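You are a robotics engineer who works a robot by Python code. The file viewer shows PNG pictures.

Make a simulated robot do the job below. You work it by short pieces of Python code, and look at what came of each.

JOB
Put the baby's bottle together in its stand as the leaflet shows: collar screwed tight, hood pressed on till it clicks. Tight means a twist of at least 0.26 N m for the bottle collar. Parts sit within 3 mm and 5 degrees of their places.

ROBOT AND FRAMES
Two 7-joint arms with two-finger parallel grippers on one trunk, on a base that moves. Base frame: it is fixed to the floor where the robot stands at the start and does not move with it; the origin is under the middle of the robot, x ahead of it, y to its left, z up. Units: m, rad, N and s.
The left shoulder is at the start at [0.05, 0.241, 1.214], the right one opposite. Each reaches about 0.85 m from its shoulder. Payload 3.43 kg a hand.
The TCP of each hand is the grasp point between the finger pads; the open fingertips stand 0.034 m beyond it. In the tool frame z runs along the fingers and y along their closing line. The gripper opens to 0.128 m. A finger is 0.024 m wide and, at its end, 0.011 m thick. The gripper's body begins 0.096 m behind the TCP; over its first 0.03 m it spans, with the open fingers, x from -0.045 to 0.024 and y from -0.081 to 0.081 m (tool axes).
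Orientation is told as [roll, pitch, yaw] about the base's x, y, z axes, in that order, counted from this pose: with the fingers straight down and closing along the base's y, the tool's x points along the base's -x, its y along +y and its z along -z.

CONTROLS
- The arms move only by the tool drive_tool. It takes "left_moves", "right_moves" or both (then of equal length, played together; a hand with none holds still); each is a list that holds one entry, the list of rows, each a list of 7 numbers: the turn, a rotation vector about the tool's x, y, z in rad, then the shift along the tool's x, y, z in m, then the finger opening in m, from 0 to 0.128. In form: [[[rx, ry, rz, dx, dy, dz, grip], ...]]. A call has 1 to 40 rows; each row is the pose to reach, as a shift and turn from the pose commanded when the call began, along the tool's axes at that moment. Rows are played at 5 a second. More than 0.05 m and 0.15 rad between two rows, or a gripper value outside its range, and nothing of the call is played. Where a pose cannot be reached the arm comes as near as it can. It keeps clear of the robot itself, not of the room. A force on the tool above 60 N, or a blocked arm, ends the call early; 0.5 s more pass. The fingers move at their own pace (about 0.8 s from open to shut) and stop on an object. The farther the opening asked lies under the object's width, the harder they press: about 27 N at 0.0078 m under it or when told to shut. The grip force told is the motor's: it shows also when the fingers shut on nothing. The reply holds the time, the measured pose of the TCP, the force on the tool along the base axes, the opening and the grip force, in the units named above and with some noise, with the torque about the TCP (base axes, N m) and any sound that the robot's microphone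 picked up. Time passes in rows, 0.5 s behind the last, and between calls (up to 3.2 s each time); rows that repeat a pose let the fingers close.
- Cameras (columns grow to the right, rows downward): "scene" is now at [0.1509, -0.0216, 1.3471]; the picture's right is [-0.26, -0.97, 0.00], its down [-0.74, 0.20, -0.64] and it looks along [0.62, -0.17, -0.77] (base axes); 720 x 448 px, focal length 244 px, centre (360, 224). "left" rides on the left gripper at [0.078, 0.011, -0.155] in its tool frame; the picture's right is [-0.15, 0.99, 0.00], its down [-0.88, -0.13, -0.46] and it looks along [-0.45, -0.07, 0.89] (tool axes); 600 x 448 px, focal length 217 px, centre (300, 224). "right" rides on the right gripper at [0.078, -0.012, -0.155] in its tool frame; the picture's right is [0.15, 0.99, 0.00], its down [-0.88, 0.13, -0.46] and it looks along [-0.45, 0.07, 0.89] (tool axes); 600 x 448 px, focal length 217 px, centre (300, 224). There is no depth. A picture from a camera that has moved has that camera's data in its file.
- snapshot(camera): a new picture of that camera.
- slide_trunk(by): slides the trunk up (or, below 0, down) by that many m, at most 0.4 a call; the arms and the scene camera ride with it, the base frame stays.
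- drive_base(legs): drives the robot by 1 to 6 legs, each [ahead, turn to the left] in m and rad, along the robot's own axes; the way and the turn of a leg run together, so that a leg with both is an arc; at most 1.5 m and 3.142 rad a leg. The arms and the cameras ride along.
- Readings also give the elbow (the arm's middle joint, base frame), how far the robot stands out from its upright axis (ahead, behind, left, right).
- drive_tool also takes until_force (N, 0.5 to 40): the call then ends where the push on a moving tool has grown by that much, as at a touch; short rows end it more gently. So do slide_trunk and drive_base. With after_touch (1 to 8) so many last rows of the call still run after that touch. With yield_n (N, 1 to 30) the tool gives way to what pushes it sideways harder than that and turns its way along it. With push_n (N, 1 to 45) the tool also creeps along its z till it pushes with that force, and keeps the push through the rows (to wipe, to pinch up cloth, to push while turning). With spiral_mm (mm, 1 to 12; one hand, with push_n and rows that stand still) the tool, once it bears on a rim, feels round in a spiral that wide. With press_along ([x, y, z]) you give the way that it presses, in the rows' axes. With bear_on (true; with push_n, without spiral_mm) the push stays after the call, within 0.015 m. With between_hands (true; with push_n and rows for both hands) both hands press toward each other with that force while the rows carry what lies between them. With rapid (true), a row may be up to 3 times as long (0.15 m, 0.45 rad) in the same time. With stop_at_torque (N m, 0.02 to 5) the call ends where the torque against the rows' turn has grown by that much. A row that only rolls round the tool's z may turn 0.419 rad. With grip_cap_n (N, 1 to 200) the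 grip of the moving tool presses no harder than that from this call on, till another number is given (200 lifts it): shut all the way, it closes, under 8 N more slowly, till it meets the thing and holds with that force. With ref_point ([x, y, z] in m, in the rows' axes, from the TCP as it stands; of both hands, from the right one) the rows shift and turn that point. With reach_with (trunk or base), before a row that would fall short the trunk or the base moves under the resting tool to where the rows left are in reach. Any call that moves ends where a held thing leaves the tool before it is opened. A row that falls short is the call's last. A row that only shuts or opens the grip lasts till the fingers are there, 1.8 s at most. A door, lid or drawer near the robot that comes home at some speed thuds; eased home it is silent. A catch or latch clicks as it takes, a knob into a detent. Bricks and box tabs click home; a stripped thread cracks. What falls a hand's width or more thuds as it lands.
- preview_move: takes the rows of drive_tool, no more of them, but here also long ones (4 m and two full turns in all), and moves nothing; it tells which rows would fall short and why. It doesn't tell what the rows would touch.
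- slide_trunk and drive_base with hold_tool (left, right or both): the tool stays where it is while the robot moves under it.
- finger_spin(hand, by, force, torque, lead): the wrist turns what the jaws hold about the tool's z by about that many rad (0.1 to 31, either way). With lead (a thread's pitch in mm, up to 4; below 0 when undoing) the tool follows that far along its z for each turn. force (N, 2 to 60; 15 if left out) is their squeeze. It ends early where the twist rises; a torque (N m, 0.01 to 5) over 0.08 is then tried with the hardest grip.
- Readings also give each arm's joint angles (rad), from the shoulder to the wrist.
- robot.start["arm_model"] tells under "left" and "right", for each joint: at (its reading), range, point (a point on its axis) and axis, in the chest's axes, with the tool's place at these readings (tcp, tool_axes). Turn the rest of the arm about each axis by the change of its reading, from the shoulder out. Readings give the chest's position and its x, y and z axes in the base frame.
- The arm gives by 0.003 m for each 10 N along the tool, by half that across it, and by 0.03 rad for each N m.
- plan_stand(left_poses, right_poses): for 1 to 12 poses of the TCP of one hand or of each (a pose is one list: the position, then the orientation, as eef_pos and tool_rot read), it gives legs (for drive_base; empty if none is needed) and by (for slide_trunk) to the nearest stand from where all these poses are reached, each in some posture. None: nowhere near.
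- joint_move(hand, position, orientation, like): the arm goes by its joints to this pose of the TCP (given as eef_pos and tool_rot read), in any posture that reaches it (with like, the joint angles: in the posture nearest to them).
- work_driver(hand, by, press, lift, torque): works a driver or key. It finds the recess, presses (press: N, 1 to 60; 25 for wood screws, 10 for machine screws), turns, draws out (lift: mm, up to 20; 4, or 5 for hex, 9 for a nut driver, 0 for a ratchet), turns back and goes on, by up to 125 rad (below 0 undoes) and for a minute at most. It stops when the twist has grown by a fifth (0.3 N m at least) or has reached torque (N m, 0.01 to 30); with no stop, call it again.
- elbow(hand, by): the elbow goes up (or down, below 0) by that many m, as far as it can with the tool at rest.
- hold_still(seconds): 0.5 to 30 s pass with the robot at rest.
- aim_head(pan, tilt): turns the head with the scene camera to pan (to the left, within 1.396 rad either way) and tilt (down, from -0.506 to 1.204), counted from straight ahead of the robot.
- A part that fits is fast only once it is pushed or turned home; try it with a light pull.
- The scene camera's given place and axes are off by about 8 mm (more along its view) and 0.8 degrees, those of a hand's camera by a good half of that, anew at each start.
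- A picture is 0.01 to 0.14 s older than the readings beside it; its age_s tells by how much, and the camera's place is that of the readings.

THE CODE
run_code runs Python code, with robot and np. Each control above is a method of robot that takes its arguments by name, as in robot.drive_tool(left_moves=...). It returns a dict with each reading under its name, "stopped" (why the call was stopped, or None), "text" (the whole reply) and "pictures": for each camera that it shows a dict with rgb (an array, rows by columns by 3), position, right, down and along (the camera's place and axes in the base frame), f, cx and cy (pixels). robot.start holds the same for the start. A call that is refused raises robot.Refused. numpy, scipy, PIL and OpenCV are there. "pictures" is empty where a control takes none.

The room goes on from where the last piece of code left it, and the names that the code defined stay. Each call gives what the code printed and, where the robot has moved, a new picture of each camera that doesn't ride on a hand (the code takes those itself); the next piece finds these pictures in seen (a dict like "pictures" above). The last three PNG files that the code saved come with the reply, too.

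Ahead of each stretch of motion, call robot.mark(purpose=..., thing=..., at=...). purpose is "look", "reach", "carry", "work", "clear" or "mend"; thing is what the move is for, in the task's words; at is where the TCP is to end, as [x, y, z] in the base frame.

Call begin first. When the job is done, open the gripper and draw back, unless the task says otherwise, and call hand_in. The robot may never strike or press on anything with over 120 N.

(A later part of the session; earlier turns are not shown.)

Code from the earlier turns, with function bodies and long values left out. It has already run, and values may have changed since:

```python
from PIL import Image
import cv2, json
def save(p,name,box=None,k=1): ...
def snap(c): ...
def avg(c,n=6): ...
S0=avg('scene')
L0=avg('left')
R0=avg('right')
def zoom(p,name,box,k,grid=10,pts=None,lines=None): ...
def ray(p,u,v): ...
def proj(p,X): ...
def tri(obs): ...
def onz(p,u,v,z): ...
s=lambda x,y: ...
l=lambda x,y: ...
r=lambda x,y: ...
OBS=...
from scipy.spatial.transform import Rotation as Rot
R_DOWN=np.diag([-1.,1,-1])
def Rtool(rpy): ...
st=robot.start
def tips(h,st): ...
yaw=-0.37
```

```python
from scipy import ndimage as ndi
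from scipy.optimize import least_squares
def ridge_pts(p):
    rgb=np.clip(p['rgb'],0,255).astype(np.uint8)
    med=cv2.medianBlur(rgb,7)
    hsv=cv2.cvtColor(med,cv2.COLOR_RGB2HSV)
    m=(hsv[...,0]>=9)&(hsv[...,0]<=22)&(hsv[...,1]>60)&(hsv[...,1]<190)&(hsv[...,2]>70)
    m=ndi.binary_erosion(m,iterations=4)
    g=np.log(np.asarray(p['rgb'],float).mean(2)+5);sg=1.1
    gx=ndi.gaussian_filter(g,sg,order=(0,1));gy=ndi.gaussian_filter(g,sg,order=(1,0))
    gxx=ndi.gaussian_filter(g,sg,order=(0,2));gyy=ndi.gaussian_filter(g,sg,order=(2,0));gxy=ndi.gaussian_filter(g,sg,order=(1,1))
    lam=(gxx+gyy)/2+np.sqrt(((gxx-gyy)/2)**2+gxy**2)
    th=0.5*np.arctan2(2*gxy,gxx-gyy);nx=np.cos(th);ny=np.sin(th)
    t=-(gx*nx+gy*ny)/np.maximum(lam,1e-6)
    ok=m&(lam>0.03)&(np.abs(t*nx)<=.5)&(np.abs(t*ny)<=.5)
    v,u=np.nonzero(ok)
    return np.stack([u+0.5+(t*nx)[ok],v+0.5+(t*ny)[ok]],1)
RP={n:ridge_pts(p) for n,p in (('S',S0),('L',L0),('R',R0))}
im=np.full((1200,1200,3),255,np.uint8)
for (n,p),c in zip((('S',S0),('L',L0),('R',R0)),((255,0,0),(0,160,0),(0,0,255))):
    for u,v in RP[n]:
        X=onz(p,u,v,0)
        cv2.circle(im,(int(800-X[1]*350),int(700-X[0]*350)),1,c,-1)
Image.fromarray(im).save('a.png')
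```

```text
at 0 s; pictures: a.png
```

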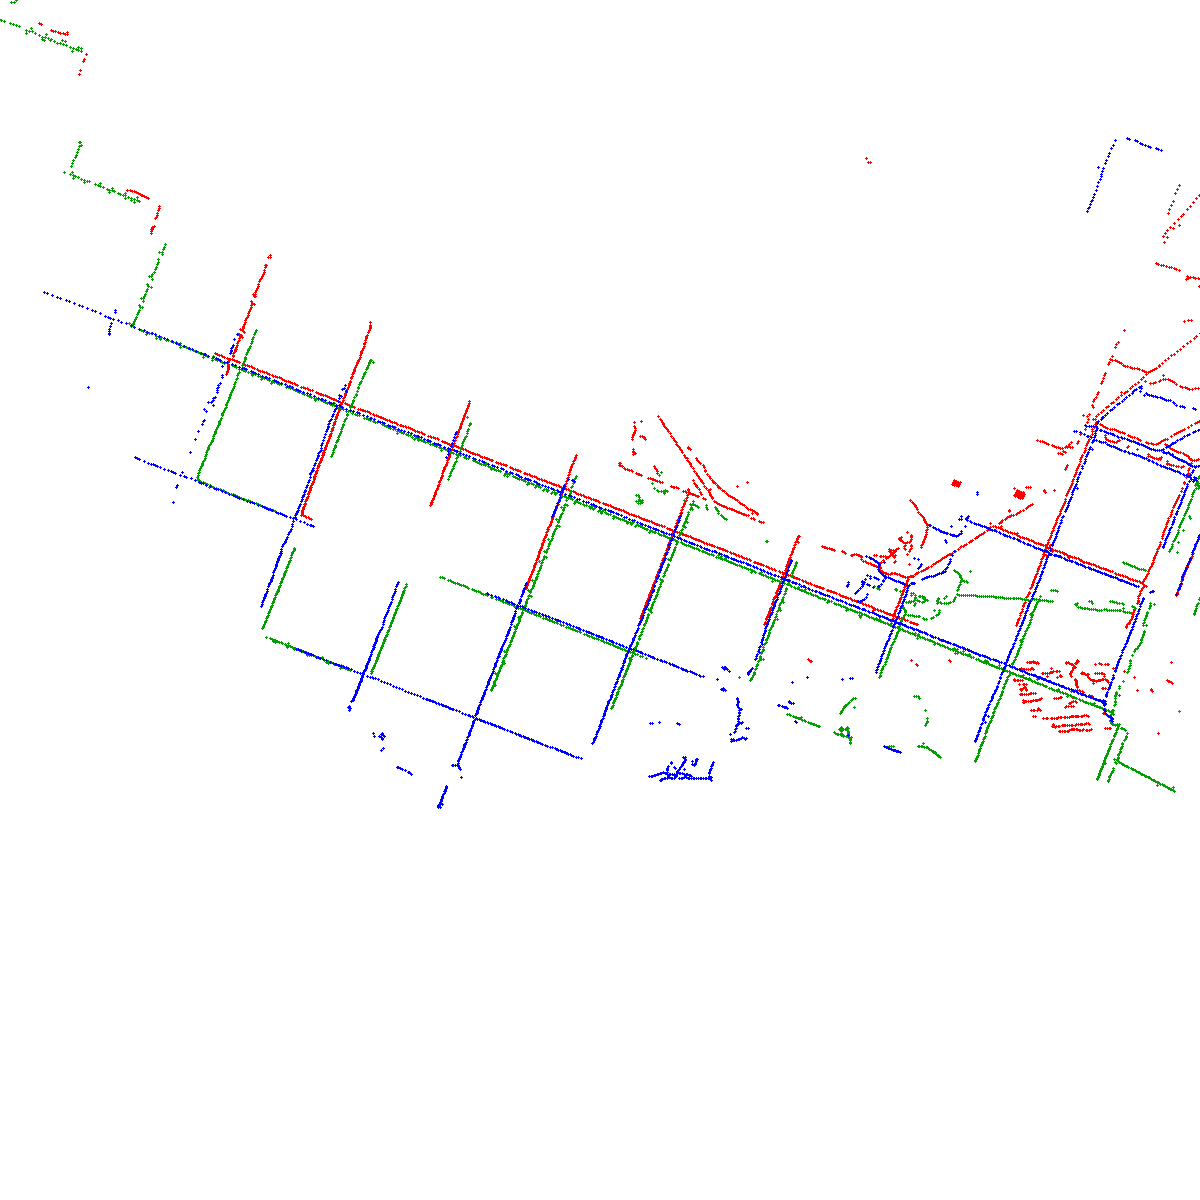

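```python
def corr(p,c):
    R=np.stack([p['right'],p['down'],p['along']],1)
    U,_,Vt=np.linalg.svd(R);R=U@Vt
    R2=R@Rot.from_rotvec(c[:3]).as_matrix()
    q=dict(p);q['position']=np.array(p['position'])+R@c[3:6];q['right'],q['down'],q['along']=R2.T
    if len(c)>6:q['f']=p['f']*(1+c[6])
    return q
def onzv(p,uv,z):
    d=p['along'][None]+np.outer((uv[:,0]-p['cx'])/p['f'],p['right'])+np.outer((uv[:,1]-p['cy'])/p['f'],p['down'])
    return p['position']+d*((z-p['position'][2])/d[:,2])[:,None]
def gridres(p,uv,g):
    ca,sa=np.cos(g[0]),np.sin(g[0]);M=np.array([[ca,sa],[-sa,ca]])
    f=lambda w:(onzv(p,w,0)[:,:2]-g[2:4])@M.T/g[1]
    a=f(uv);J=np.hypot(f(uv+[1,0])-a,f(uv+[0,1])-a)
    e=(a-np.round(a))/J
    return np.where(np.abs(e[:,0])<np.abs(e[:,1]),e[:,0],e[:,1])
g0=np.array([-0.372,0.34,(700-580)/350,(800-787)/350])
def floorsel(p,uv):
    X=onzv(p,uv,0);a=X[:,0]*np.cos(.372)-X[:,1]*np.sin(.372)
    return uv[(a<0.45)&(X[:,1]>-0.8)&(X[:,1]<1.7)]
RPs={n:floorsel(p,RP[n]) for n,p in (('S',S0),('L',L0),('R',R0))}
cams={'S':S0,'L':L0,'R':R0}
nm=lambda p:[n for n in cams if cams[n] is p][0]
keys=['nr','fr','nl','fl','disc','collar','hood','bottle','vent','stand_nr','stand_fr','stand_nl']
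# finger corner obs: cam, hand, sx, sy, uv
FO=[('R','right',1,-1,(222.9,185.7)),('R','right',-1,-1,(223.7,210.3)),('R','right',1,1,(367.3,206.7)),('R','right',-1,1,(361,228.5)),
('L','left',1,-1,(222.7,205.3)),('L','left',-1,-1,(229.7,228)),('L','left',1,1,(367.1,185.3)),('L','left',-1,1,(367,209.6)),
('S','right',-1,-1,(509.9,149.2)),('S','right',1,-1,(520.3,158.7)),('S','right',-1,1,(418.2,164.4)),('S','right',1,1,(425,174.7)),
('S','left',-1,1,(166,184.5)),('S','left',1,1,(162,195.8)),('S','left',1,-1,(278.3,176))]
def fpt(h,sx,sy,fg,st):
    return np.array(st[h+'_eef_pos'])+Rtool(st[h+'_tool_rot'])@np.array([sx*fg[0],sy*(st[h+'_grip_width']/2+fg[1]),fg[2]])
def res(x,fs=0.01,ret=False):
    C={n:x[7*i:7*i+7] for i,n in enumerate('SLR')};g=x[21:25];fg=x[25:28];P=x[28:].reshape(-1,3)
    Q={n:corr(cams[n],C[n]) for n in C};o={}
    o['prior']=np.concatenate([C[n]/np.array([.012]*3+[.006,.006,.01,fs])*0.5 for n in C]+[(fg-[.012,0,.034])/[.002,.002,.001]*.5])
    for n in C:o['g'+n]=gridres(Q[n],RPs[n],g)*0.6
    o['pts']=np.concatenate([proj(Q[nm(p)],P[i])-uv for i,k in enumerate(keys) for p,uv in OBS[k]])
    o['flat']=(P[:4,2]-P[:4,2].mean())*2000
    o['fing']=np.concatenate([proj(Q[n],fpt(h,sx,sy,fg,st))-uv for n,h,sx,sy,uv in FO])*0.7
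    return o if ret else np.concatenate(list(o.values()))
x0=np.concatenate([np.zeros(21),g0,[.012,0,.034]]+[tri(OBS[k])[0] for k in keys])
for fs in (0.02,1e-5):
    x=least_squares(res,x0,loss='soft_l1',f_scale=1,x_scale=0.01,args=(fs,)).x
    x=least_squares(res,x,loss='cauchy',f_scale=.6,x_scale=0.01,args=(fs,)).x
    print(x[:21].reshape(3,7),x[21:25],x[25:28]);o=res(x,fs,True)
    print({k:round(np.median(np.abs(v)),3) for k,v in o.items()},np.round(o['fing']/.7,1))
    for k,P in zip(keys,x[28:].reshape(-1,3)):print(k,P)
xBA=x
```

```text
[[-0.0212  0.0033 -0.0006  0.0128 -0.005  -0.0079 -0.0336]
 [ 0.0045  0.0055 -0.0015  0.0031 -0.0004  0.0231 -0.0449]
 [ 0.0169 -0.0091 -0.0005  0.0095 -0.0007  0.0353 -0.0561]] [-0.3687  0.3459  0.3094  0.0444] [ 0.0109 -0.0015  0.0336]
{'prior': np.float64(0.383), 'gS': np.float64(0.081), 'gL': np.float64(0.097), 'gR': np.float64(0.126), 'pts': np.float64(0.26), 'flat': np.float64(0.025), 'fing': np.float64(0.224)} [-10.1  -0.5  -9.8   0.3   0.1   0.3  -0.8   1.8  -0.2   0.3   0.2  -0.4
   0.7   0.2   0.7  -0.2 -11.3   1.8 -12.1   1.2   0.3   0.2   0.3  -0.1
   0.2   0.1   0.2  -0.  -14.7   3.2]
nr [ 0.3873 -0.2562  0.8366]
fr [ 0.5427 -0.3192  0.8366]
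nl [0.522  0.0909 0.8365]
fl [0.6784 0.036  0.8366]
disc [0.5575 0.0349 0.8356]
collar [ 0.4632 -0.1921  0.8611]
hood [ 0.5342 -0.249   0.8838]
bottle [ 0.5095 -0.1102  0.9707]
vent [ 0.5974 -0.0399  0.9456]
stand_nr [ 0.4717 -0.1247  0.8611]
stand_fr [ 0.5228 -0.1546  0.8855]
stand_nl [ 0.4943 -0.0654  0.8665]
[[-0.0056  0.002  -0.0038  0.0044 -0.0012 -0.0113  0.    ]
 [-0.0145  0.0067 -0.0041  0.003  -0.0028  0.002  -0.    ]
 [-0.0026 -0.0061 -0.004   0.006  -0.0021  0.0029 -0.    ]] [-0.3665  0.3384  0.3468  0.0397] [0.0116 0.0019 0.0331]
{'prior': np.float64(0.173), 'gS': np.float64(0.085), 'gL': np.float64(0.186), 'gR': np.float64(0.203), 'pts': np.float64(0.179), 'flat': np.float64(0.026), 'fing': np.float64(0.239)} [-0.4  0.4 -0.8 -0.2  0.2  0.3 -0.5  0.5  0.3 -0.3  0.6 -1.1  0.1  0.3
  0.1 -0.2 -0.1  0.9  0.3  1.   5.8 -0.2  6.6  0.4  0.2 -0.7 -0.2  0.1
 -7.4  2.5]
nr [ 0.3953 -0.258   0.8357]
fr [ 0.5534 -0.3196  0.8357]
nl [0.5314 0.0933 0.8357]
fl [0.6884 0.035  0.8357]
disc [0.5623 0.0362 0.8432]
collar [ 0.4712 -0.1928  0.8621]
hood [ 0.5428 -0.25    0.8849]
bottle [ 0.5235 -0.1048  0.9623]
vent [ 0.6021 -0.0393  0.9502]
stand_nr [ 0.4792 -0.1254  0.8629]
stand_fr [ 0.5426 -0.1506  0.8653]
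stand_nl [ 0.5044 -0.0596  0.8644]
at 0 s; pictures: none, as the robot has not moved
```

```python
FO2=[f+(0,) for f in FO]
for i in (10,11,14):FO2[i]=FO[i]+(1,)
FO2+= [('R','left',-1,-1,(501.5,289),1),('R','left',1,-1,(511.8,275),1)]
def fpt(h,sx,sy,fg,st,out=0):
    return np.array(st[h+'_eef_pos'])+Rtool(st[h+'_tool_rot'])@np.array([sx*fg[0],sy*(st[h+'_grip_width']/2+fg[1]+out*fg[3]),fg[2]])
def und(p,uv,k):
    uv=np.asarray(uv,float);c=np.array([p['cx'],p['cy']]);d=(uv-c)/p['f']
    return c+(uv-c)*(1+k*(d**2).sum(-1,keepdims=True))
def res(x,fs,ks,ret=False):
    C={n:x[8*i:8*i+8] for i,n in enumerate('SLR')};g=x[24:28];fg=x[28:32];P=x[32:].reshape(-1,3)
    Q={n:corr(cams[n],C[n]) for n in C};o={}
    o['prior']=np.concatenate([C[n]/np.array([.012]*3+[.006,.006,.01,fs,ks])*0.5 for n in C]+[(fg-[.012,0,.034,.009])/[.002,.002,.001,.003]*.5])
    rb=lambda e,s=.5:np.sign(e)*s*np.sqrt(np.log1p((e/s)**2))
    for n in C:o['g'+n]=rb(gridres(Q[n],und(Q[n],RPs[n],C[n][7]),g))*0.5
    o['pts']=rb(np.concatenate([proj(Q[nm(p)],P[i])-und(p,uv,C[nm(p)][7]) for i,k in enumerate(keys) for p,uv in OBS[k]]),1)
    o['flat']=(P[:4,2]-P[:4,2].mean())*2000
    o['fing']=rb(np.concatenate([proj(Q[n],fpt(h,sx,sy,fg,st,ou))-und(Q[n],uv,C[n][7]) for n,h,sx,sy,uv,ou in FO2]),1.5)*0.7
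    return o if ret else np.concatenate(list(o.values()))
x1=np.concatenate([np.c_[xBA[:21].reshape(3,7),np.zeros(3)].ravel(),xBA[21:28],[.009],xBA[28:]])
XS={}
for fs,ks in ((0.02,0.02),(1e-5,0.02),(1e-5,1e-5)):
    sol=least_squares(res,x1,x_scale=0.01,args=(fs,ks));x=sol.x
    print(sol.cost,x[:24].reshape(3,8),x[24:28],x[28:32]);o=res(x,fs,ks,True)
    print({k:round(float(np.median(np.abs(v))),3) for k,v in o.items()},np.round(o['fing']/.7,1))
    print({k:np.round(P,4).tolist() for k,P in zip(keys,x[32:].reshape(-1,3))});XS[fs,ks]=x
```

```text
194.84458575013497 [[-0.017   0.0081 -0.002   0.0018 -0.0034  0.0034 -0.0406  0.0038]
 [ 0.0014  0.0079 -0.0016  0.003  -0.0003  0.014  -0.0357 -0.001 ]
 [ 0.0141 -0.0031 -0.0007  0.0049  0.0008  0.014  -0.036  -0.0037]] [-0.3677  0.3455  0.3154  0.0467] [0.0113 0.0007 0.0338 0.0108]
{'prior': 0.175, 'gS': 0.093, 'gL': 0.086, 'gR': 0.118, 'pts': 0.182, 'flat': 0.018, 'fing': 0.201} [-0.   0.4 -0.4 -0.3  0.3 -0.  -0.2  0.1 -0.2  0.1  0.1 -0.7 -0.1  0.1
 -0.  -0.4 -0.6  0.3 -0.4  0.1 -0.2  0.1  0.4  0.5  0.  -1.1 -0.4 -0.7
 -0.1  0.3 -0.5  0.6  0.3 -0.2]
{'nr': [0.3873, -0.2582, 0.8365], 'fr': [0.5448, -0.3209, 0.8365], 'nl': [0.5243, 0.0958, 0.8365], 'fl': [0.6811, 0.0368, 0.8365], 'disc': [0.5538, 0.0381, 0.8465], 'collar': [0.4642, -0.1927, 0.8623], 'hood': [0.5364, -0.2506, 0.8843], 'bottle': [0.5196, -0.1043, 0.9616], 'vent': [0.5969, -0.0385, 0.9498], 'stand_nr': [0.4723, -0.1248, 0.8643], 'stand_fr': [0.5361, -0.1503, 0.8653], 'stand_nl': [0.4968, -0.058, 0.867]}
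207.18025436618862 [[-0.0108  0.002  -0.0013  0.0039 -0.0014 -0.0101  0.     -0.001 ]
 [-0.0087  0.0078 -0.0011  0.0028 -0.0021  0.0042 -0.     -0.0012]
 [ 0.0034 -0.0019 -0.0004  0.0045 -0.0013  0.0048 -0.     -0.0045]] [-0.3693  0.3378  0.3418  0.0439] [0.0115 0.0014 0.0339 0.0096]
{'prior': 0.114, 'gS': 0.07, 'gL': 0.105, 'gR': 0.142, 'pts': 0.188, 'flat': 0.02, 'fing': 0.217} [ 0.3  0.6 -0.2 -0.1  0.6  0.1  0.1  0.2  0.3  0.1  0.5 -0.8 -0.1  0.2
 -0.  -0.4  0.4 -0.4  0.7 -0.4 -0.1 -0.1  0.4  0.4  0.3 -1.   0.1 -0.4
 -0.3  0.6 -0.7 -0.   0.1 -0.9]
{'nr': [0.3938, -0.257, 0.8327], 'fr': [0.551, -0.3186, 0.8327], 'nl': [0.5306, 0.0944, 0.8326], 'fl': [0.6867, 0.0356, 0.8326], 'disc': [0.5605, 0.037, 0.8415], 'collar': [0.4699, -0.1919, 0.859], 'hood': [0.5416, -0.2492, 0.8811], 'bottle': [0.5236, -0.1042, 0.9586], 'vent': [0.601, -0.039, 0.9466], 'stand_nr': [0.4781, -0.1246, 0.861], 'stand_fr': [0.5419, -0.1499, 0.8614], 'stand_nl': [0.5027, -0.0584, 0.8628]}
210.4814015519923 [[-0.0075  0.0027 -0.0024  0.0038 -0.0007 -0.0101  0.      0.    ]
 [-0.0119  0.0068 -0.0026  0.0029 -0.0025  0.004  -0.      0.    ]
 [ 0.0001 -0.0057 -0.0015  0.0056 -0.0018  0.0053 -0.     -0.    ]] [-0.3681  0.338   0.3448  0.0411] [0.0114 0.0012 0.0335 0.0098]
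{'prior': 0.144, 'gS': 0.065, 'gL': 0.122, 'gR': 0.138, 'pts': 0.216, 'flat': 0.031, 'fing': 0.166} [-0.2  0.6 -0.6 -0.2  0.4  0.1 -0.2  0.2  0.5 -0.1  0.7 -1.  -0.   0.2
  0.  -0.4  0.1  0.   0.4 -0.1 -0.2  0.   0.3  0.5  0.2 -1.1 -0.  -0.6
 -0.4  0.5 -0.6  0.2  0.2 -0.7]
{'nr': [0.395, -0.2578, 0.8334], 'fr': [0.5526, -0.3197, 0.8334], 'nl': [0.5316, 0.0935, 0.8334], 'fl': [0.6881, 0.035, 0.8334], 'disc': [0.5618, 0.0364, 0.8417], 'collar': [0.471, -0.1927, 0.8598], 'hood': [0.5426, -0.2499, 0.8823], 'bottle': [0.5244, -0.1048, 0.9591], 'vent': [0.6022, -0.0395, 0.9472], 'stand_nr': [0.4793, -0.1255, 0.8615], 'stand_fr': [0.5431, -0.1507, 0.862], 'stand_nl': [0.5039, -0.0592, 0.8631]}
at 0 s; pictures: none, as the robot has not moved
```

```python
cur=dict(robot.start)
def upd(r,show=True,h='right'):
    global cur
    cur.update({k:v for k,v in r.items() if k!='pictures'})
    if show:
        print('stopped:',r.get('stopped'),'t',r.get('time_s'))
        for k in ('eef_pos','tool_rot','force','torque','grip_width','finger_force','joint angles'): print(' ',k,r.get(h+'_'+k),end=';')
        known=set(robot.start.keys());print();print({k:v for k,v in r.items() if k not in known})
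    return r
def pose(h): return np.array(cur[h+'_eef_pos'],float),Rtool(cur[h+'_tool_rot'])
def row(P0,R0_,P,R,g): return list(map(float,[*Rot.from_matrix(R0_.T@R).as_rotvec(),*(R0_.T@(np.asarray(P)-P0)),g]))
P0,Rr=pose('right');Ry=Rtool([0,0,-0.37])
for dx in (0,0.06,0.09):
    pts=[[0.601,-0.039,1.05],[0.601,-0.039,0.975],[0.601,-0.039,1.11],[0.523,-0.105,1.11],[0.523,-0.105,1.0],[0.595,-0.107,1.05],[0.595,-0.107,0.88],[0.47,-0.19,0.875],[0.54,-0.25,0.885]]
    print(dx,robot.preview_move(right_moves=[[row(P0,Rr,np.array(p)-[dx,0,0],Ry,0.05) for p in pts]],left_moves=[[[0,0,0,0.1,0.2,0,0.128]]*len(pts)])['text'])
```

```text
0 right hand would fall short: row 1, 2, 3, 4, 5, 6, 7, 8, 9 (row 1: joint 1, 2 at its end (1 is at the shoulder); short by 0.19 m and 0.209 rad; another posture of the arm reaches the last pose; with reach_with the robot looks for a place from which the rows are in reach)
0.06 right hand would fall short: row 1, 2, 3, 4, 5, 6, 7, 8 (row 1: joint 1, 2 at its end (1 is at the shoulder); short by 0.151 m and 0.175 rad; another posture of the arm reaches the last pose; with reach_with the robot looks for a place from which the rows are in reach)
0.09 right hand would fall short: row 1, 2, 3, 4, 5, 6, 7, 8 (row 1: joint 1, 2 at its end (1 is at the shoulder); short by 0.133 m and 0.175 rad; another posture of the arm reaches the last pose; with reach_with the robot looks for a place from which the rows are in reach)
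at 0 s; pictures: scene
```

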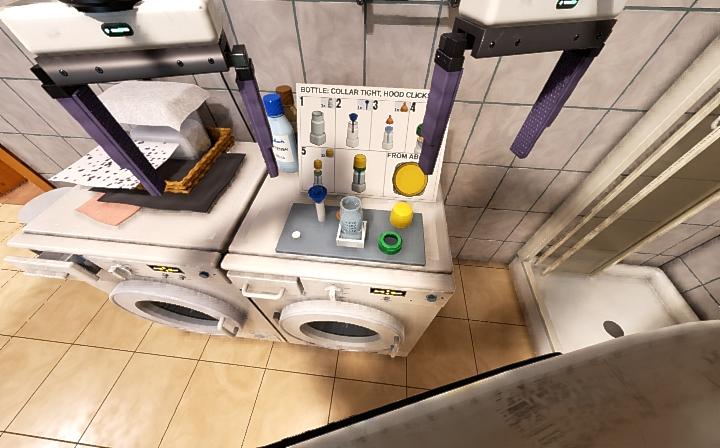

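```python
P0,Rl=pose('left')
pts=np.array([[0.601,-0.039,1.05],[0.601,-0.039,0.97],[0.601,-0.039,1.11],[0.523,-0.105,1.11],[0.523,-0.105,0.97],[0.595,-0.107,1.05],[0.595,-0.107,0.88],[0.47,-0.19,1.05],[0.47,-0.19,0.87],[0.54,-0.25,0.88],[0.54,-0.25,1.07]])
for a,t in ((0.0,-0.37),(0.05,-0.37),(0.08,-0.37),(0.1,-0.37),(0.12,-0.37),(0.1,-0.45)):
    b=np.array([a*np.sin(t)/t,a*(1-np.cos(t))/t,0]);Rz=Rot.from_euler('z',t).as_matrix()
    rows=[row(P0,Rl,Rz.T@(p-b),Rz.T@Ry,0.05) for p in pts]
    print(a,t,robot.preview_move(left_moves=[rows])['text'],'| right hand at',Rz@pose('right')[0]+b)
```

```text
0.0 -0.37 left hand would fall short: row 10, 11 (row 10: the arm would meet the robot's body; short by 0.015 m and 0.0 rad; no clear posture reaches the last pose from here; it does with the base 0.1 m ahead and 0.0 to the left; it does with the tool turned by [0.0, -0.262, 0.0] rad about the base axes; with reach_with the robot looks for a place from which the rows are in reach) | right hand at [ 0.2569 -0.3589  1.1909]
0.05 -0.37 every row is in reach | right hand at [ 0.3058 -0.368   1.1909]
0.08 -0.37 every row is in reach | right hand at [ 0.3351 -0.3735  1.1909]
0.1 -0.37 every row is in reach | right hand at [ 0.3546 -0.3772  1.1909]
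0.12 -0.37 every row is in reach | right hand at [ 0.3742 -0.3808  1.1909]
0.1 -0.45 every row is in reach | right hand at [ 0.3241 -0.4004  1.1909]
at 0 s; pictures: scene
```

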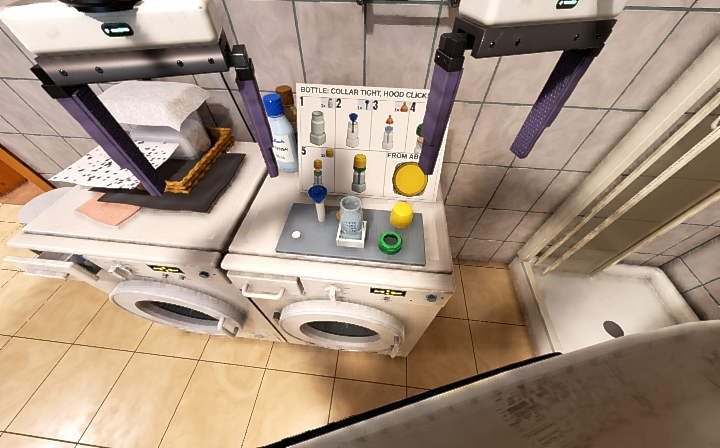

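```python
robot.mark(purpose='reach',thing='vent insert of the bottle',at=[0.523,-0.088,1.178])
r_=robot.drive_base(legs=[[0.09,-0.37]]);upd(r_,h='left');print(r_['text'])
S1=avg('scene');L1=avg('left');R1=avg('right');st1=dict(cur)
save(L1,'b.png',None,2);save(R1,'c.png',None,2)
```

```text
stopped: stopped in leg 1: the robot was blocked (base on something outside, ahead, 0.38 m up); the commanded pose is now the measured one t 6.7
  eef_pos [0.5012, -0.0257, 1.1776];  tool_rot [0.001, -0.004, -0.247];  force [0.3, 0.7, -0.3];  torque [-0.02, 0.0, 0.01];  grip_width 0.1279;  finger_force 0.1;  joint angles [1.963, 0.436, -1.45, 1.592, -1.199, 1.84, -1.915];
{'stops so far': 1, 'stopped in leg 1': 'the robot was blocked (base on something outside, ahead, 0.38 m up); the commanded pose is now the measured one'}
time_s: 6.7
left_eef_pos: [0.5012, -0.0257, 1.1776]
left_tool_rot: [0.001, -0.004, -0.247]
left_force: [0.3, 0.7, -0.3]
left_torque: [-0.02, 0.0, 0.01]
left_grip_width: 0.1279
left_finger_force: 0.1
left_joint angles: [1.963, 0.436, -1.45, 1.592, -1.199, 1.84, -1.915]
left_elbow: [0.4546, 0.26, 1.3263]
right_eef_pos: [0.361, -0.3312, 1.1902]
right_tool_rot: [0.0, 0.0, -0.248]
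right_force: [0.5, 0.6, 0.5]
right_torque: [-0.06, 0.0, -0.03]
right_grip_width: 0.1279
right_finger_force: 0.0
right_joint angles: [-0.49, 2.309, 0.941, 1.918, 2.271, -1.602, 0.871]
right_elbow: [0.1087, -0.4943, 1.4039]
trunk travel left (down, up): [-0.386, 0.016]
robot x, y, heading: [0.0631, -0.0084, -0.246]
stands out: [0.476, 0.28, 0.416, 0.532]
chest position: [0.0622, -0.0092, 1.2147]
chest axes: [[0.9698, -0.2437, -0.0004], [0.2437, 0.9698, 0.0001], [0.0003, -0.0002, 1.0]]
head pan, tilt: [-0.26, 0.873]
stops so far: 1
stopped in leg 1: the robot was blocked (base on something outside, ahead, 0.38 m up); the commanded pose is now the measured one
at 7 s; pictures: scene, b.png, c.png
```

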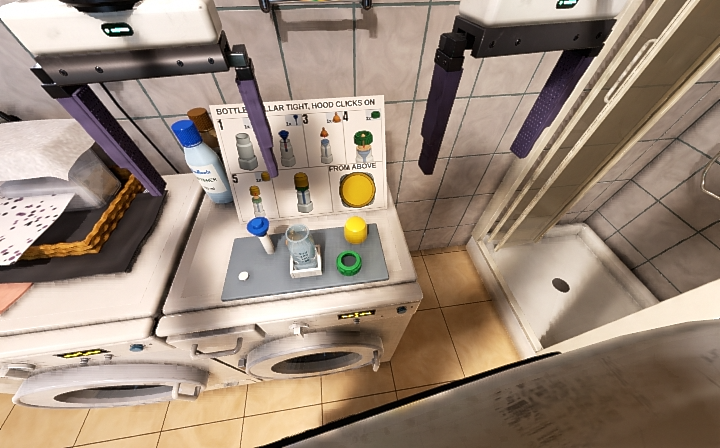

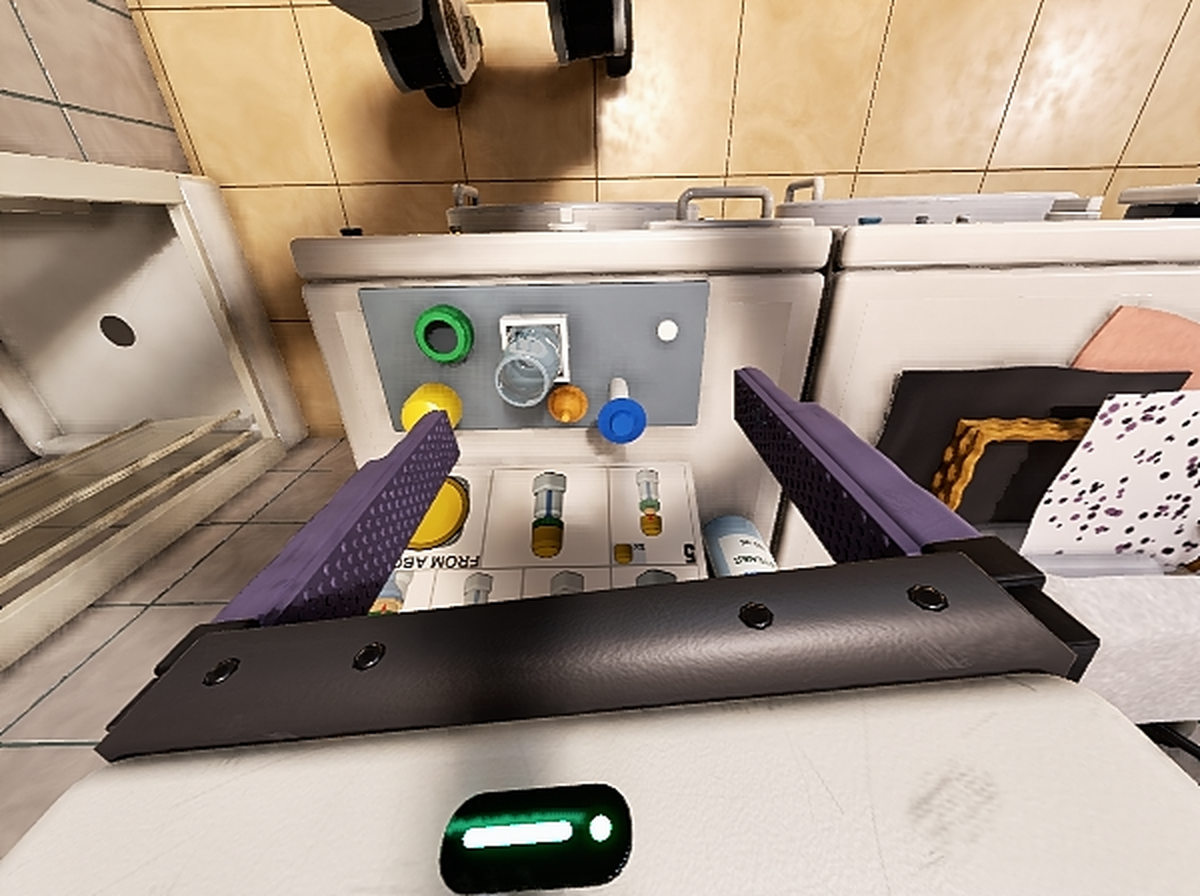

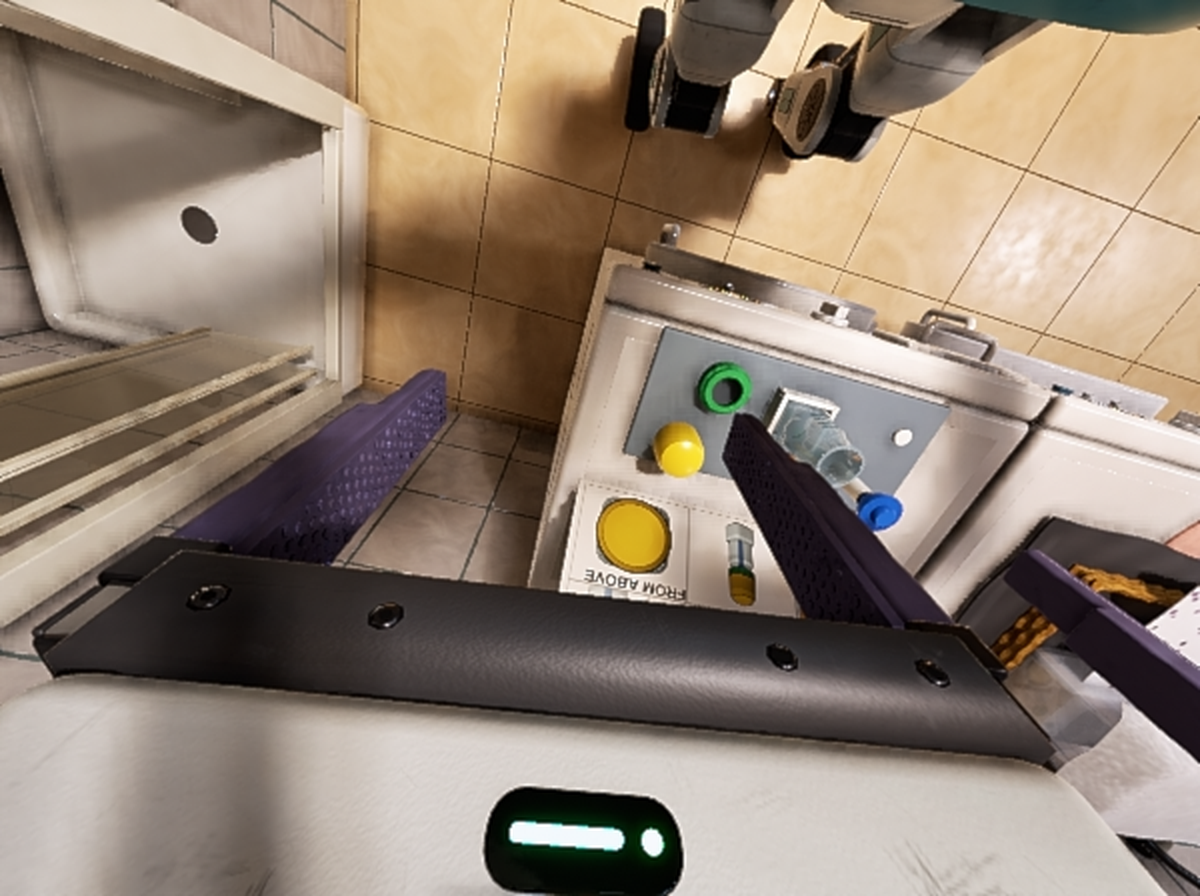

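```python
P0,Rl=pose('left')
for yw in (-0.37,-0.25,0.5):
    print(yw,robot.preview_move(left_moves=[[row(P0,Rl,p,Rtool([0,0,yw]),0.05) for p in pts]])['text'])
zoom(S1,'a.png',(215,200,400,310),7)
zoom(L1,'b.png',(172,132,362,232),7)
zoom(R1,'c.png',(305,155,485,275),7)
```

```text
-0.37 left hand would fall short: row 10, 11 (row 10: the arm would meet the robot's body; short by 0.017 m and 0.0 rad; no clear posture reaches the last pose from here; it does with the base 0.1 m ahead and 0.0 to the left; it does with the tool turned by [-0.087, -0.244, 0.0] rad about the base axes; with reach_with the robot looks for a place from which the rows are in reach)
-0.25 left hand would fall short: row 10, 11 (row 10: the arm would meet the robot's body; short by 0.017 m and 0.0 rad; no clear posture reaches the last pose from here; it does with the base 0.1 m ahead and 0.0 to the left; it does with the tool turned by [-0.262, 0.07, 0.0] rad about the base axes; with reach_with the robot looks for a place from which the rows are in reach)
0.5 left hand would fall short: row 10, 11 (row 10: the arm would meet the robot's body; short by 0.02 m and 0.0 rad; no clear posture reaches the last pose from here; it does with the base 0.1 m ahead and 0.0 to the left; it does with the tool turned by [-0.227, -0.122, 0.0] rad about the base axes; with reach_with the robot looks for a place from which the rows are in reach)
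at 7 s; pictures: scene, a.png, b.png, c.png
```

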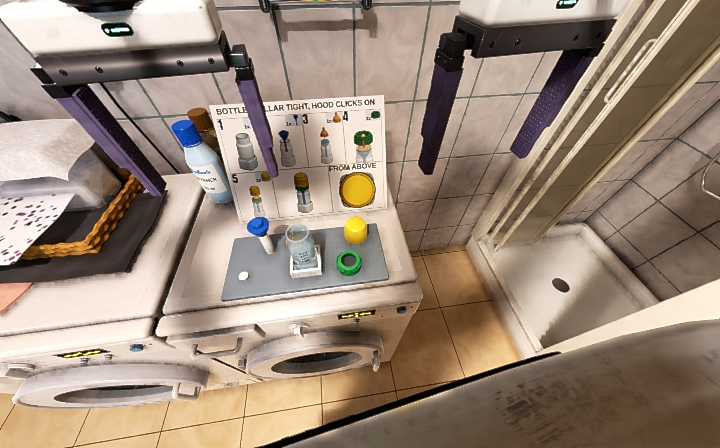

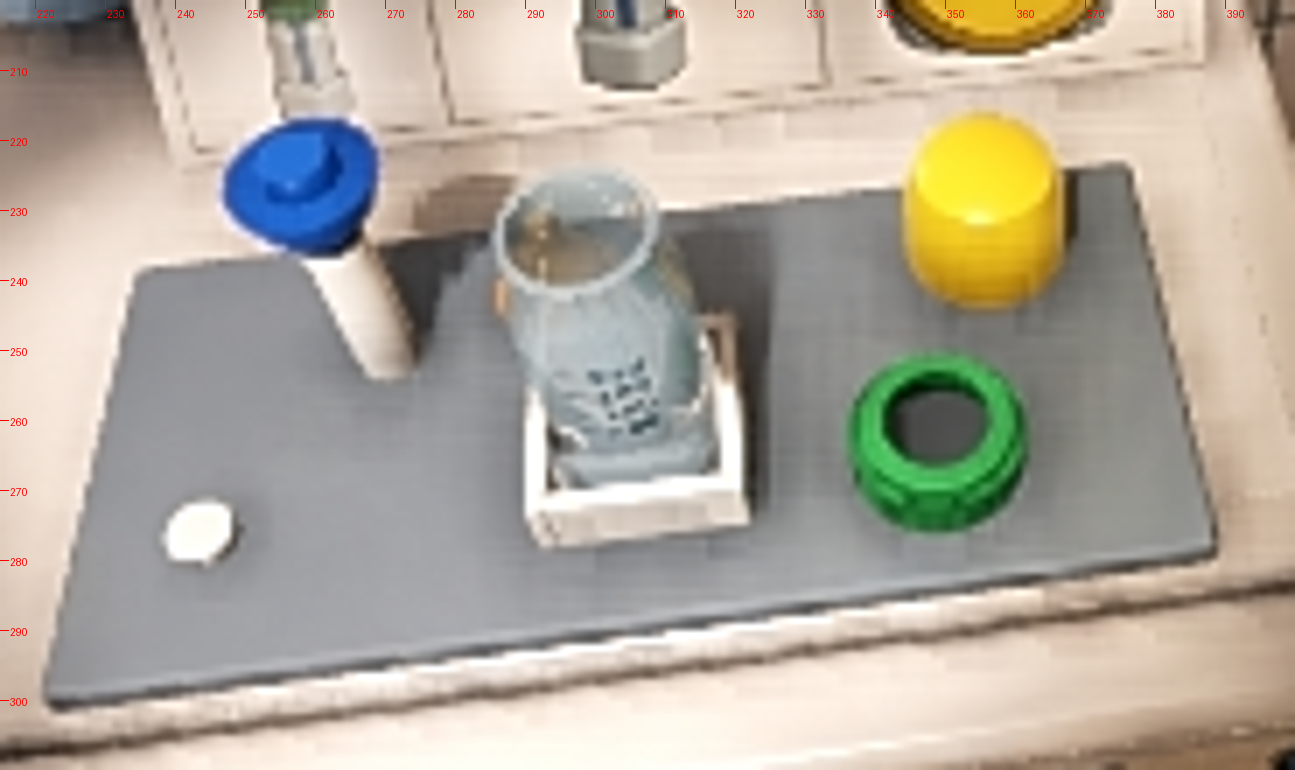

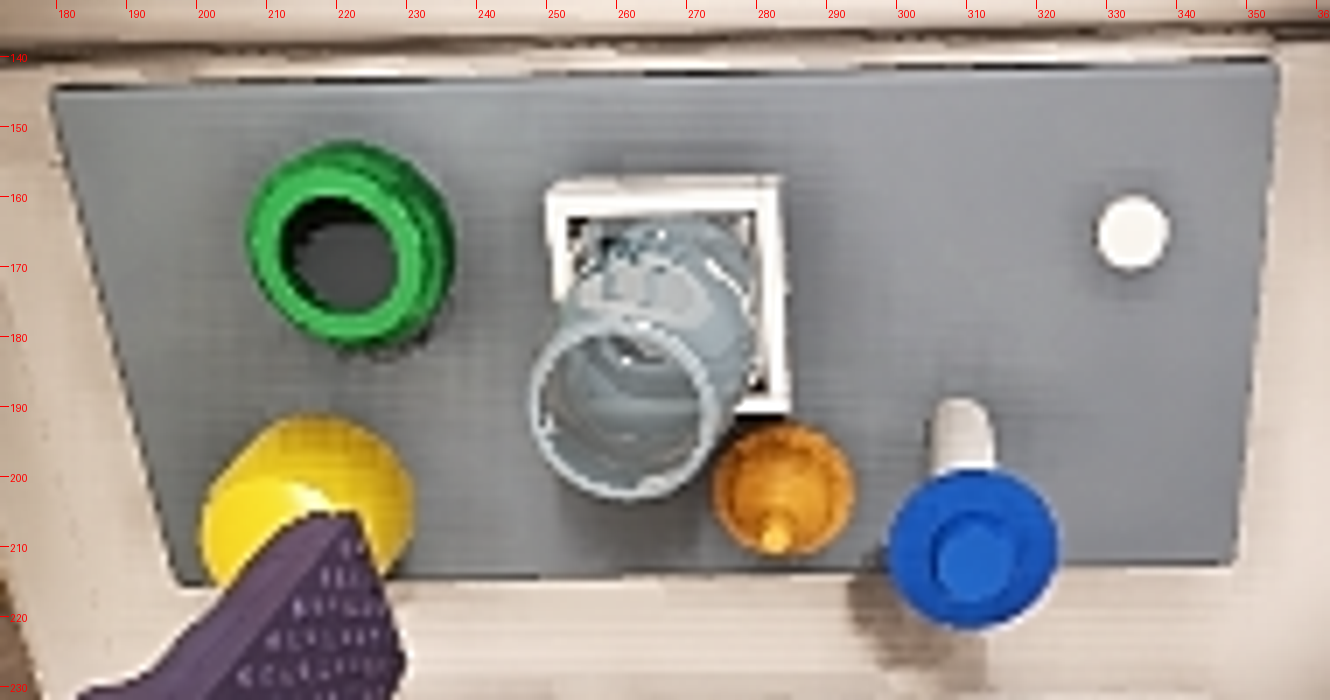

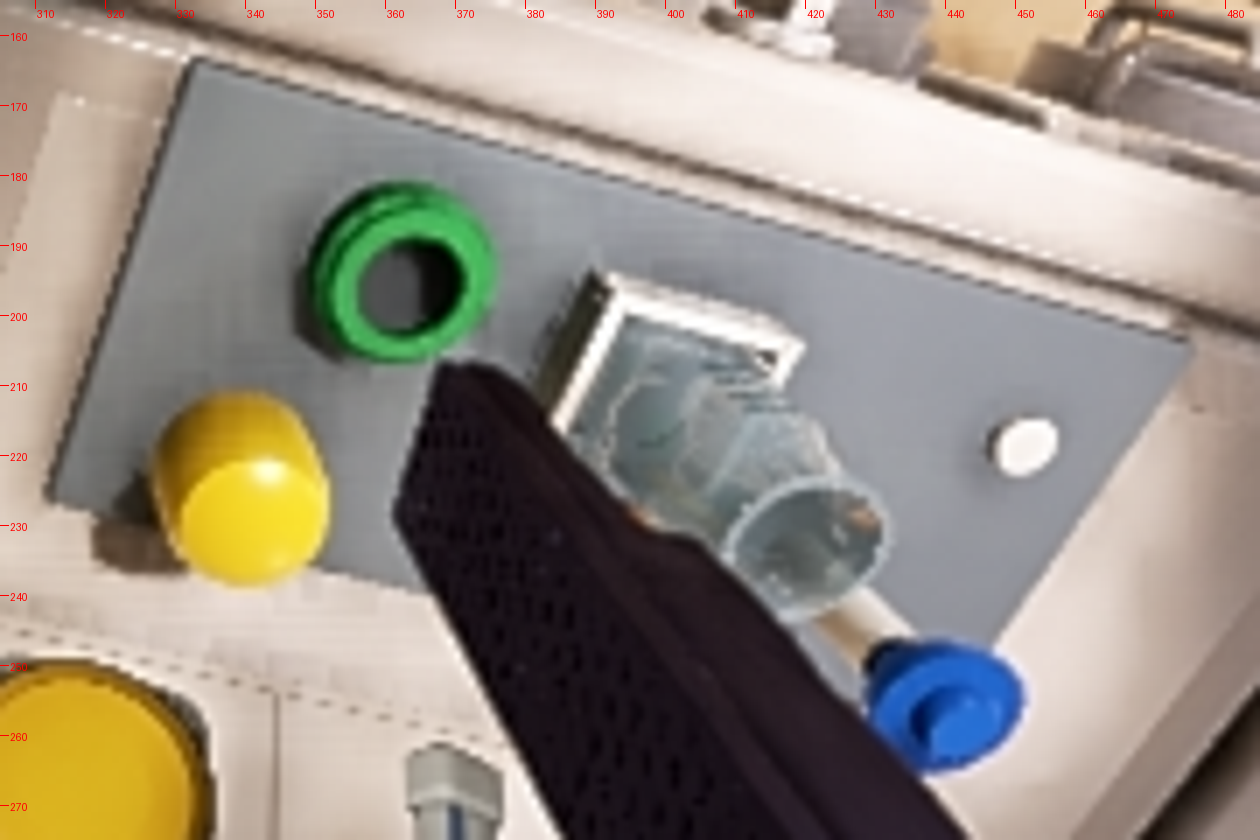

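```python
zoom(S1,'a.png',(205,90,395,230),7)
save(dict(rgb=L1['rgb'][::-1,::-1]),'b.png',(240,140,420,225),7)
```

```text
at 7 s; pictures: a.png, b.png
```

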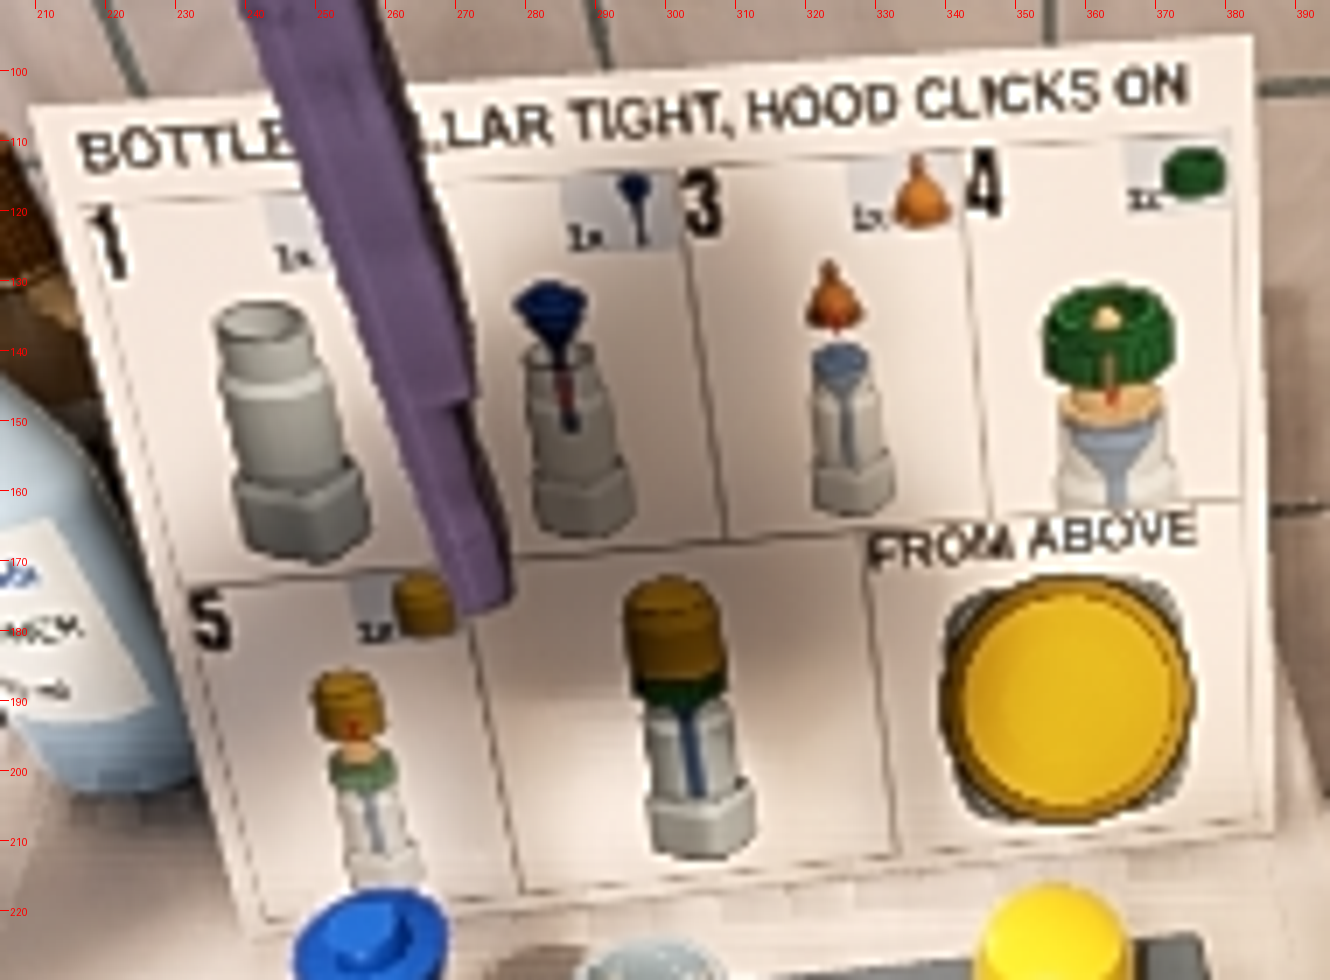

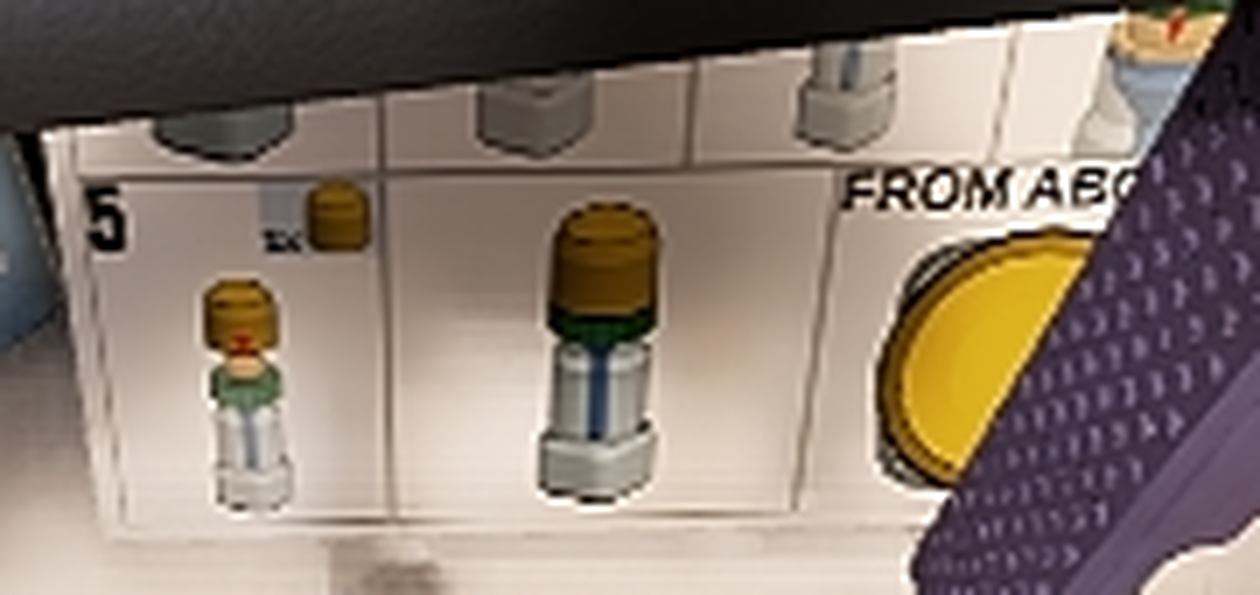

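```python
s1=lambda x,y:(S1,(215+x/7,200+y/7))
l1=lambda x,y:(L1,(172+x/7,132+y/7))
r1=lambda x,y:(R1,(305+x/7,155+y/7))
OB={k:list(v) for k,v in OBS.items()}
for k,v in {'nr':[s1(1218,547),l1(50,92),r1(195,60)],'fr':[s1(1128,164),l1(178,587),r1(50,500)],'nl':[s1(43,697),l1(1279,66),r1(1194,343)],'fl':[s1(137,271),l1(1236,562)],
 'disc':[s1(199,530),l1(1133,232),r1(1027,446)],'collar':[s1(937,417),l1(338,255),r1(410,286)],'hood':[s1(985,167),r1(254,523)],'bottle':[s1(576,233),l1(624,410),r1(806,548)],'vent':[s1(294,152),l1(974,561),r1(950,730)],
 'stand_nr':[s1(746,482),l1(546,188),r1(612,283)],'stand_fr':[s1(735,312)],'stand_nl':[s1(524,506),l1(782,183),r1(806,345)],'teat':[l1(774,538)]}.items(): OB[k]+=v
for p,n,sd in ((S0,'S',0),(L0,'L',0),(R0,'R',0),(S1,'S',1),(L1,'L',1),(R1,'R',1)):
    p['cam']=n;p['stand']=sd;p['fl']=floorsel(p,ridge_pts(p))[::2]
views=[S0,L0,R0,S1,L1,R1]
rb=lambda e,s=.5:np.sign(e)*s*np.sqrt(np.log1p((e/s)**2))
class Par:
    def __init__(s):s.v={}
    def pack(s):return np.concatenate([np.ravel(v) for v in s.v.values()])
    def un(s,x):
        o={};i=0
        for k,v in s.v.items():o[k]=x[i:i+len(v)];i+=len(v)
        return o
par=Par();xb=XS[1e-5,1e-5]
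for i,n in enumerate('SLR'):par.v['c'+n]=xb[8*i:8*i+7].copy()
par.v['g']=np.r_[xb[24:28],0.];par.v['fg']=xb[28:32].copy();par.v['b0']=np.zeros(3)
for k in OB:par.v[k]=tri(OB[k])[0]
for i,p in enumerate(views):p['id']=i;par.v['v%d'%i]=np.zeros(6)
def cal(p,V=None):
    V=V or par.v
    c=V['c'+p['cam']].copy()
    if 'id' in p and 'v%d'%p['id'] in V:c[:6]+=V['v%d'%p['id']]
    q=corr(p,c)
    if p.get('stand',1)==0:
        Rz=Rot.from_euler('z',V['b0'][2]).as_matrix()
        for k in('position','right','down','along'):q[k]=Rz@q[k]
        q['position']=q['position']+[V['b0'][0],V['b0'][1],0]
    return q
def gridres(p,uv,g):
    ca,sa=np.cos(g[0]),np.sin(g[0]);M=np.array([[ca,sa],[-sa,ca]])
    f=lambda w:(onzv(p,w,0)[:,:2]-g[2:4])@M.T/[g[1]+g[4],g[1]]
    a=f(uv);J=np.hypot(f(uv+[1,0])-a,f(uv+[0,1])-a)
    e=(a-np.round(a))/J
    return np.where(np.abs(e[:,0])<np.abs(e[:,1]),e[:,0],e[:,1])
EXTRA=[]
def res2(x,fs,ret=False):
    V=par.un(x);Q=[cal(p,V) for p in views];o={}
    o['prior']=np.concatenate([V['c'+n]/np.array([.012]*3+[.006,.006,.01,fs])*0.4 for n in 'SLR']+[(V['fg']-[.012,0,.034,.009])/[.002,.002,.001,.003]*.4,V['b0']/[.002,.002,.003]*.4]+[V['v%d'%i]/([.0015]*3+[.0005]*3)*.4 for i in range(len(views))])
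    for i,p in enumerate(views):
        if len(p.get('fl',[])):o['g%d'%i]=rb(gridres(Q[i],p['fl'],V['g']))*0.5
    o['pts']=rb(np.concatenate([proj(Q[p['id']],V[k])-uv for k in OB for p,uv in OB[k]]),1)
    z=np.array([V[k][2] for k in('nr','fr','nl','fl')]);o['flat']=(z-z.mean())*2000
    o['fing']=rb(np.concatenate([proj(Q['SLR'.index(n)],fpt(h,sx,sy,V['fg'],st,ou)@Rot.from_euler('z',V['b0'][2]).as_matrix().T+[*V['b0'][:2],0])-uv for n,h,sx,sy,uv,ou in FO2]),1.5)*0.7
    for j,f in enumerate(EXTRA):o['x%d'%j]=f(V,Q)
    return o if ret else np.concatenate(list(o.values()))
def solve(fs=1e-5,show=True):
    sol=least_squares(res2,par.pack(),x_scale=0.01,args=(fs,),max_nfev=30);par.v=par.un(sol.x)
    print('cost',sol.cost,{k:round(float(np.median(np.abs(v))),2) for k,v in res2(sol.x,fs,True).items()})
    if show:
        for k,v in par.v.items():
            if not (k[0]=='v' and k[1:].isdigit()):print(k,v)
solve(0.02);solve(1e-5)
```

```text
cost 200.43270044562894 {'prior': 0.13, 'g0': 0.05, 'g1': 0.05, 'g2': 0.06, 'g3': 0.07, 'g4': 0.08, 'g5': 0.07, 'pts': 0.17, 'flat': 0.04, 'fing': 0.23}
cS [-0.0117  0.0042 -0.001   0.0031 -0.0016 -0.0109  0.0005]
cL [-0.0059  0.0083 -0.0024  0.0029 -0.0013  0.0058 -0.001 ]
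cR [ 0.0065 -0.0041 -0.002   0.0047 -0.0006  0.0053 -0.0003]
g [-0.3681  0.3379  0.3391  0.0435  0.0049]
fg [0.0114 0.0011 0.0335 0.0099]
b0 [-0.0006  0.0005  0.002 ]
nr [ 0.3936 -0.2561  0.833 ]
fr [ 0.5506 -0.317   0.833 ]
nl [0.5294 0.0956 0.8329]
fl [0.6857 0.0366 0.833 ]
disc [0.559  0.0382 0.842 ]
collar [ 0.4689 -0.1905  0.8597]
hood [ 0.5408 -0.2474  0.8818]
bottle [ 0.5212 -0.1027  0.9599]
vent [ 0.6012 -0.0377  0.9459]
stand_nr [ 0.4764 -0.1235  0.8602]
stand_fr [ 0.5411 -0.1484  0.8608]
stand_nl [ 0.5022 -0.0576  0.8619]
teat [ 0.5976 -0.1012  0.8784]
cost 200.4890888584293 {'prior': 0.13, 'g0': 0.05, 'g1': 0.05, 'g2': 0.06, 'g3': 0.07, 'g4': 0.08, 'g5': 0.07, 'pts': 0.18, 'flat': 0.04, 'fing': 0.23}
cS [-0.0114  0.0043 -0.001   0.003  -0.0015 -0.0108  0.    ]
cL [-0.0058  0.0083 -0.0024  0.0029 -0.0012  0.005  -0.    ]
cR [ 0.0065 -0.0041 -0.002   0.0047 -0.0005  0.005  -0.    ]
g [-0.3681  0.3379  0.3391  0.0434  0.0049]
fg [0.0114 0.0012 0.0334 0.0097]
b0 [-0.0006  0.0005  0.002 ]
nr [ 0.3935 -0.2561  0.8332]
fr [ 0.5505 -0.317   0.8332]
nl [0.5293 0.0956 0.8332]
fl [0.6857 0.0366 0.8332]
disc [0.5589 0.0382 0.8421]
collar [ 0.4688 -0.1905  0.8599]
hood [ 0.5407 -0.2474  0.882 ]
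bottle [ 0.5212 -0.1027  0.9601]
vent [ 0.6012 -0.0377  0.946 ]
stand_nr [ 0.4763 -0.1235  0.8604]
stand_fr [ 0.541  -0.1484  0.861 ]
stand_nl [ 0.5022 -0.0576  0.8621]
teat [ 0.5976 -0.1013  0.8785]
at 7 s; pictures: none, as the robot has not moved
```

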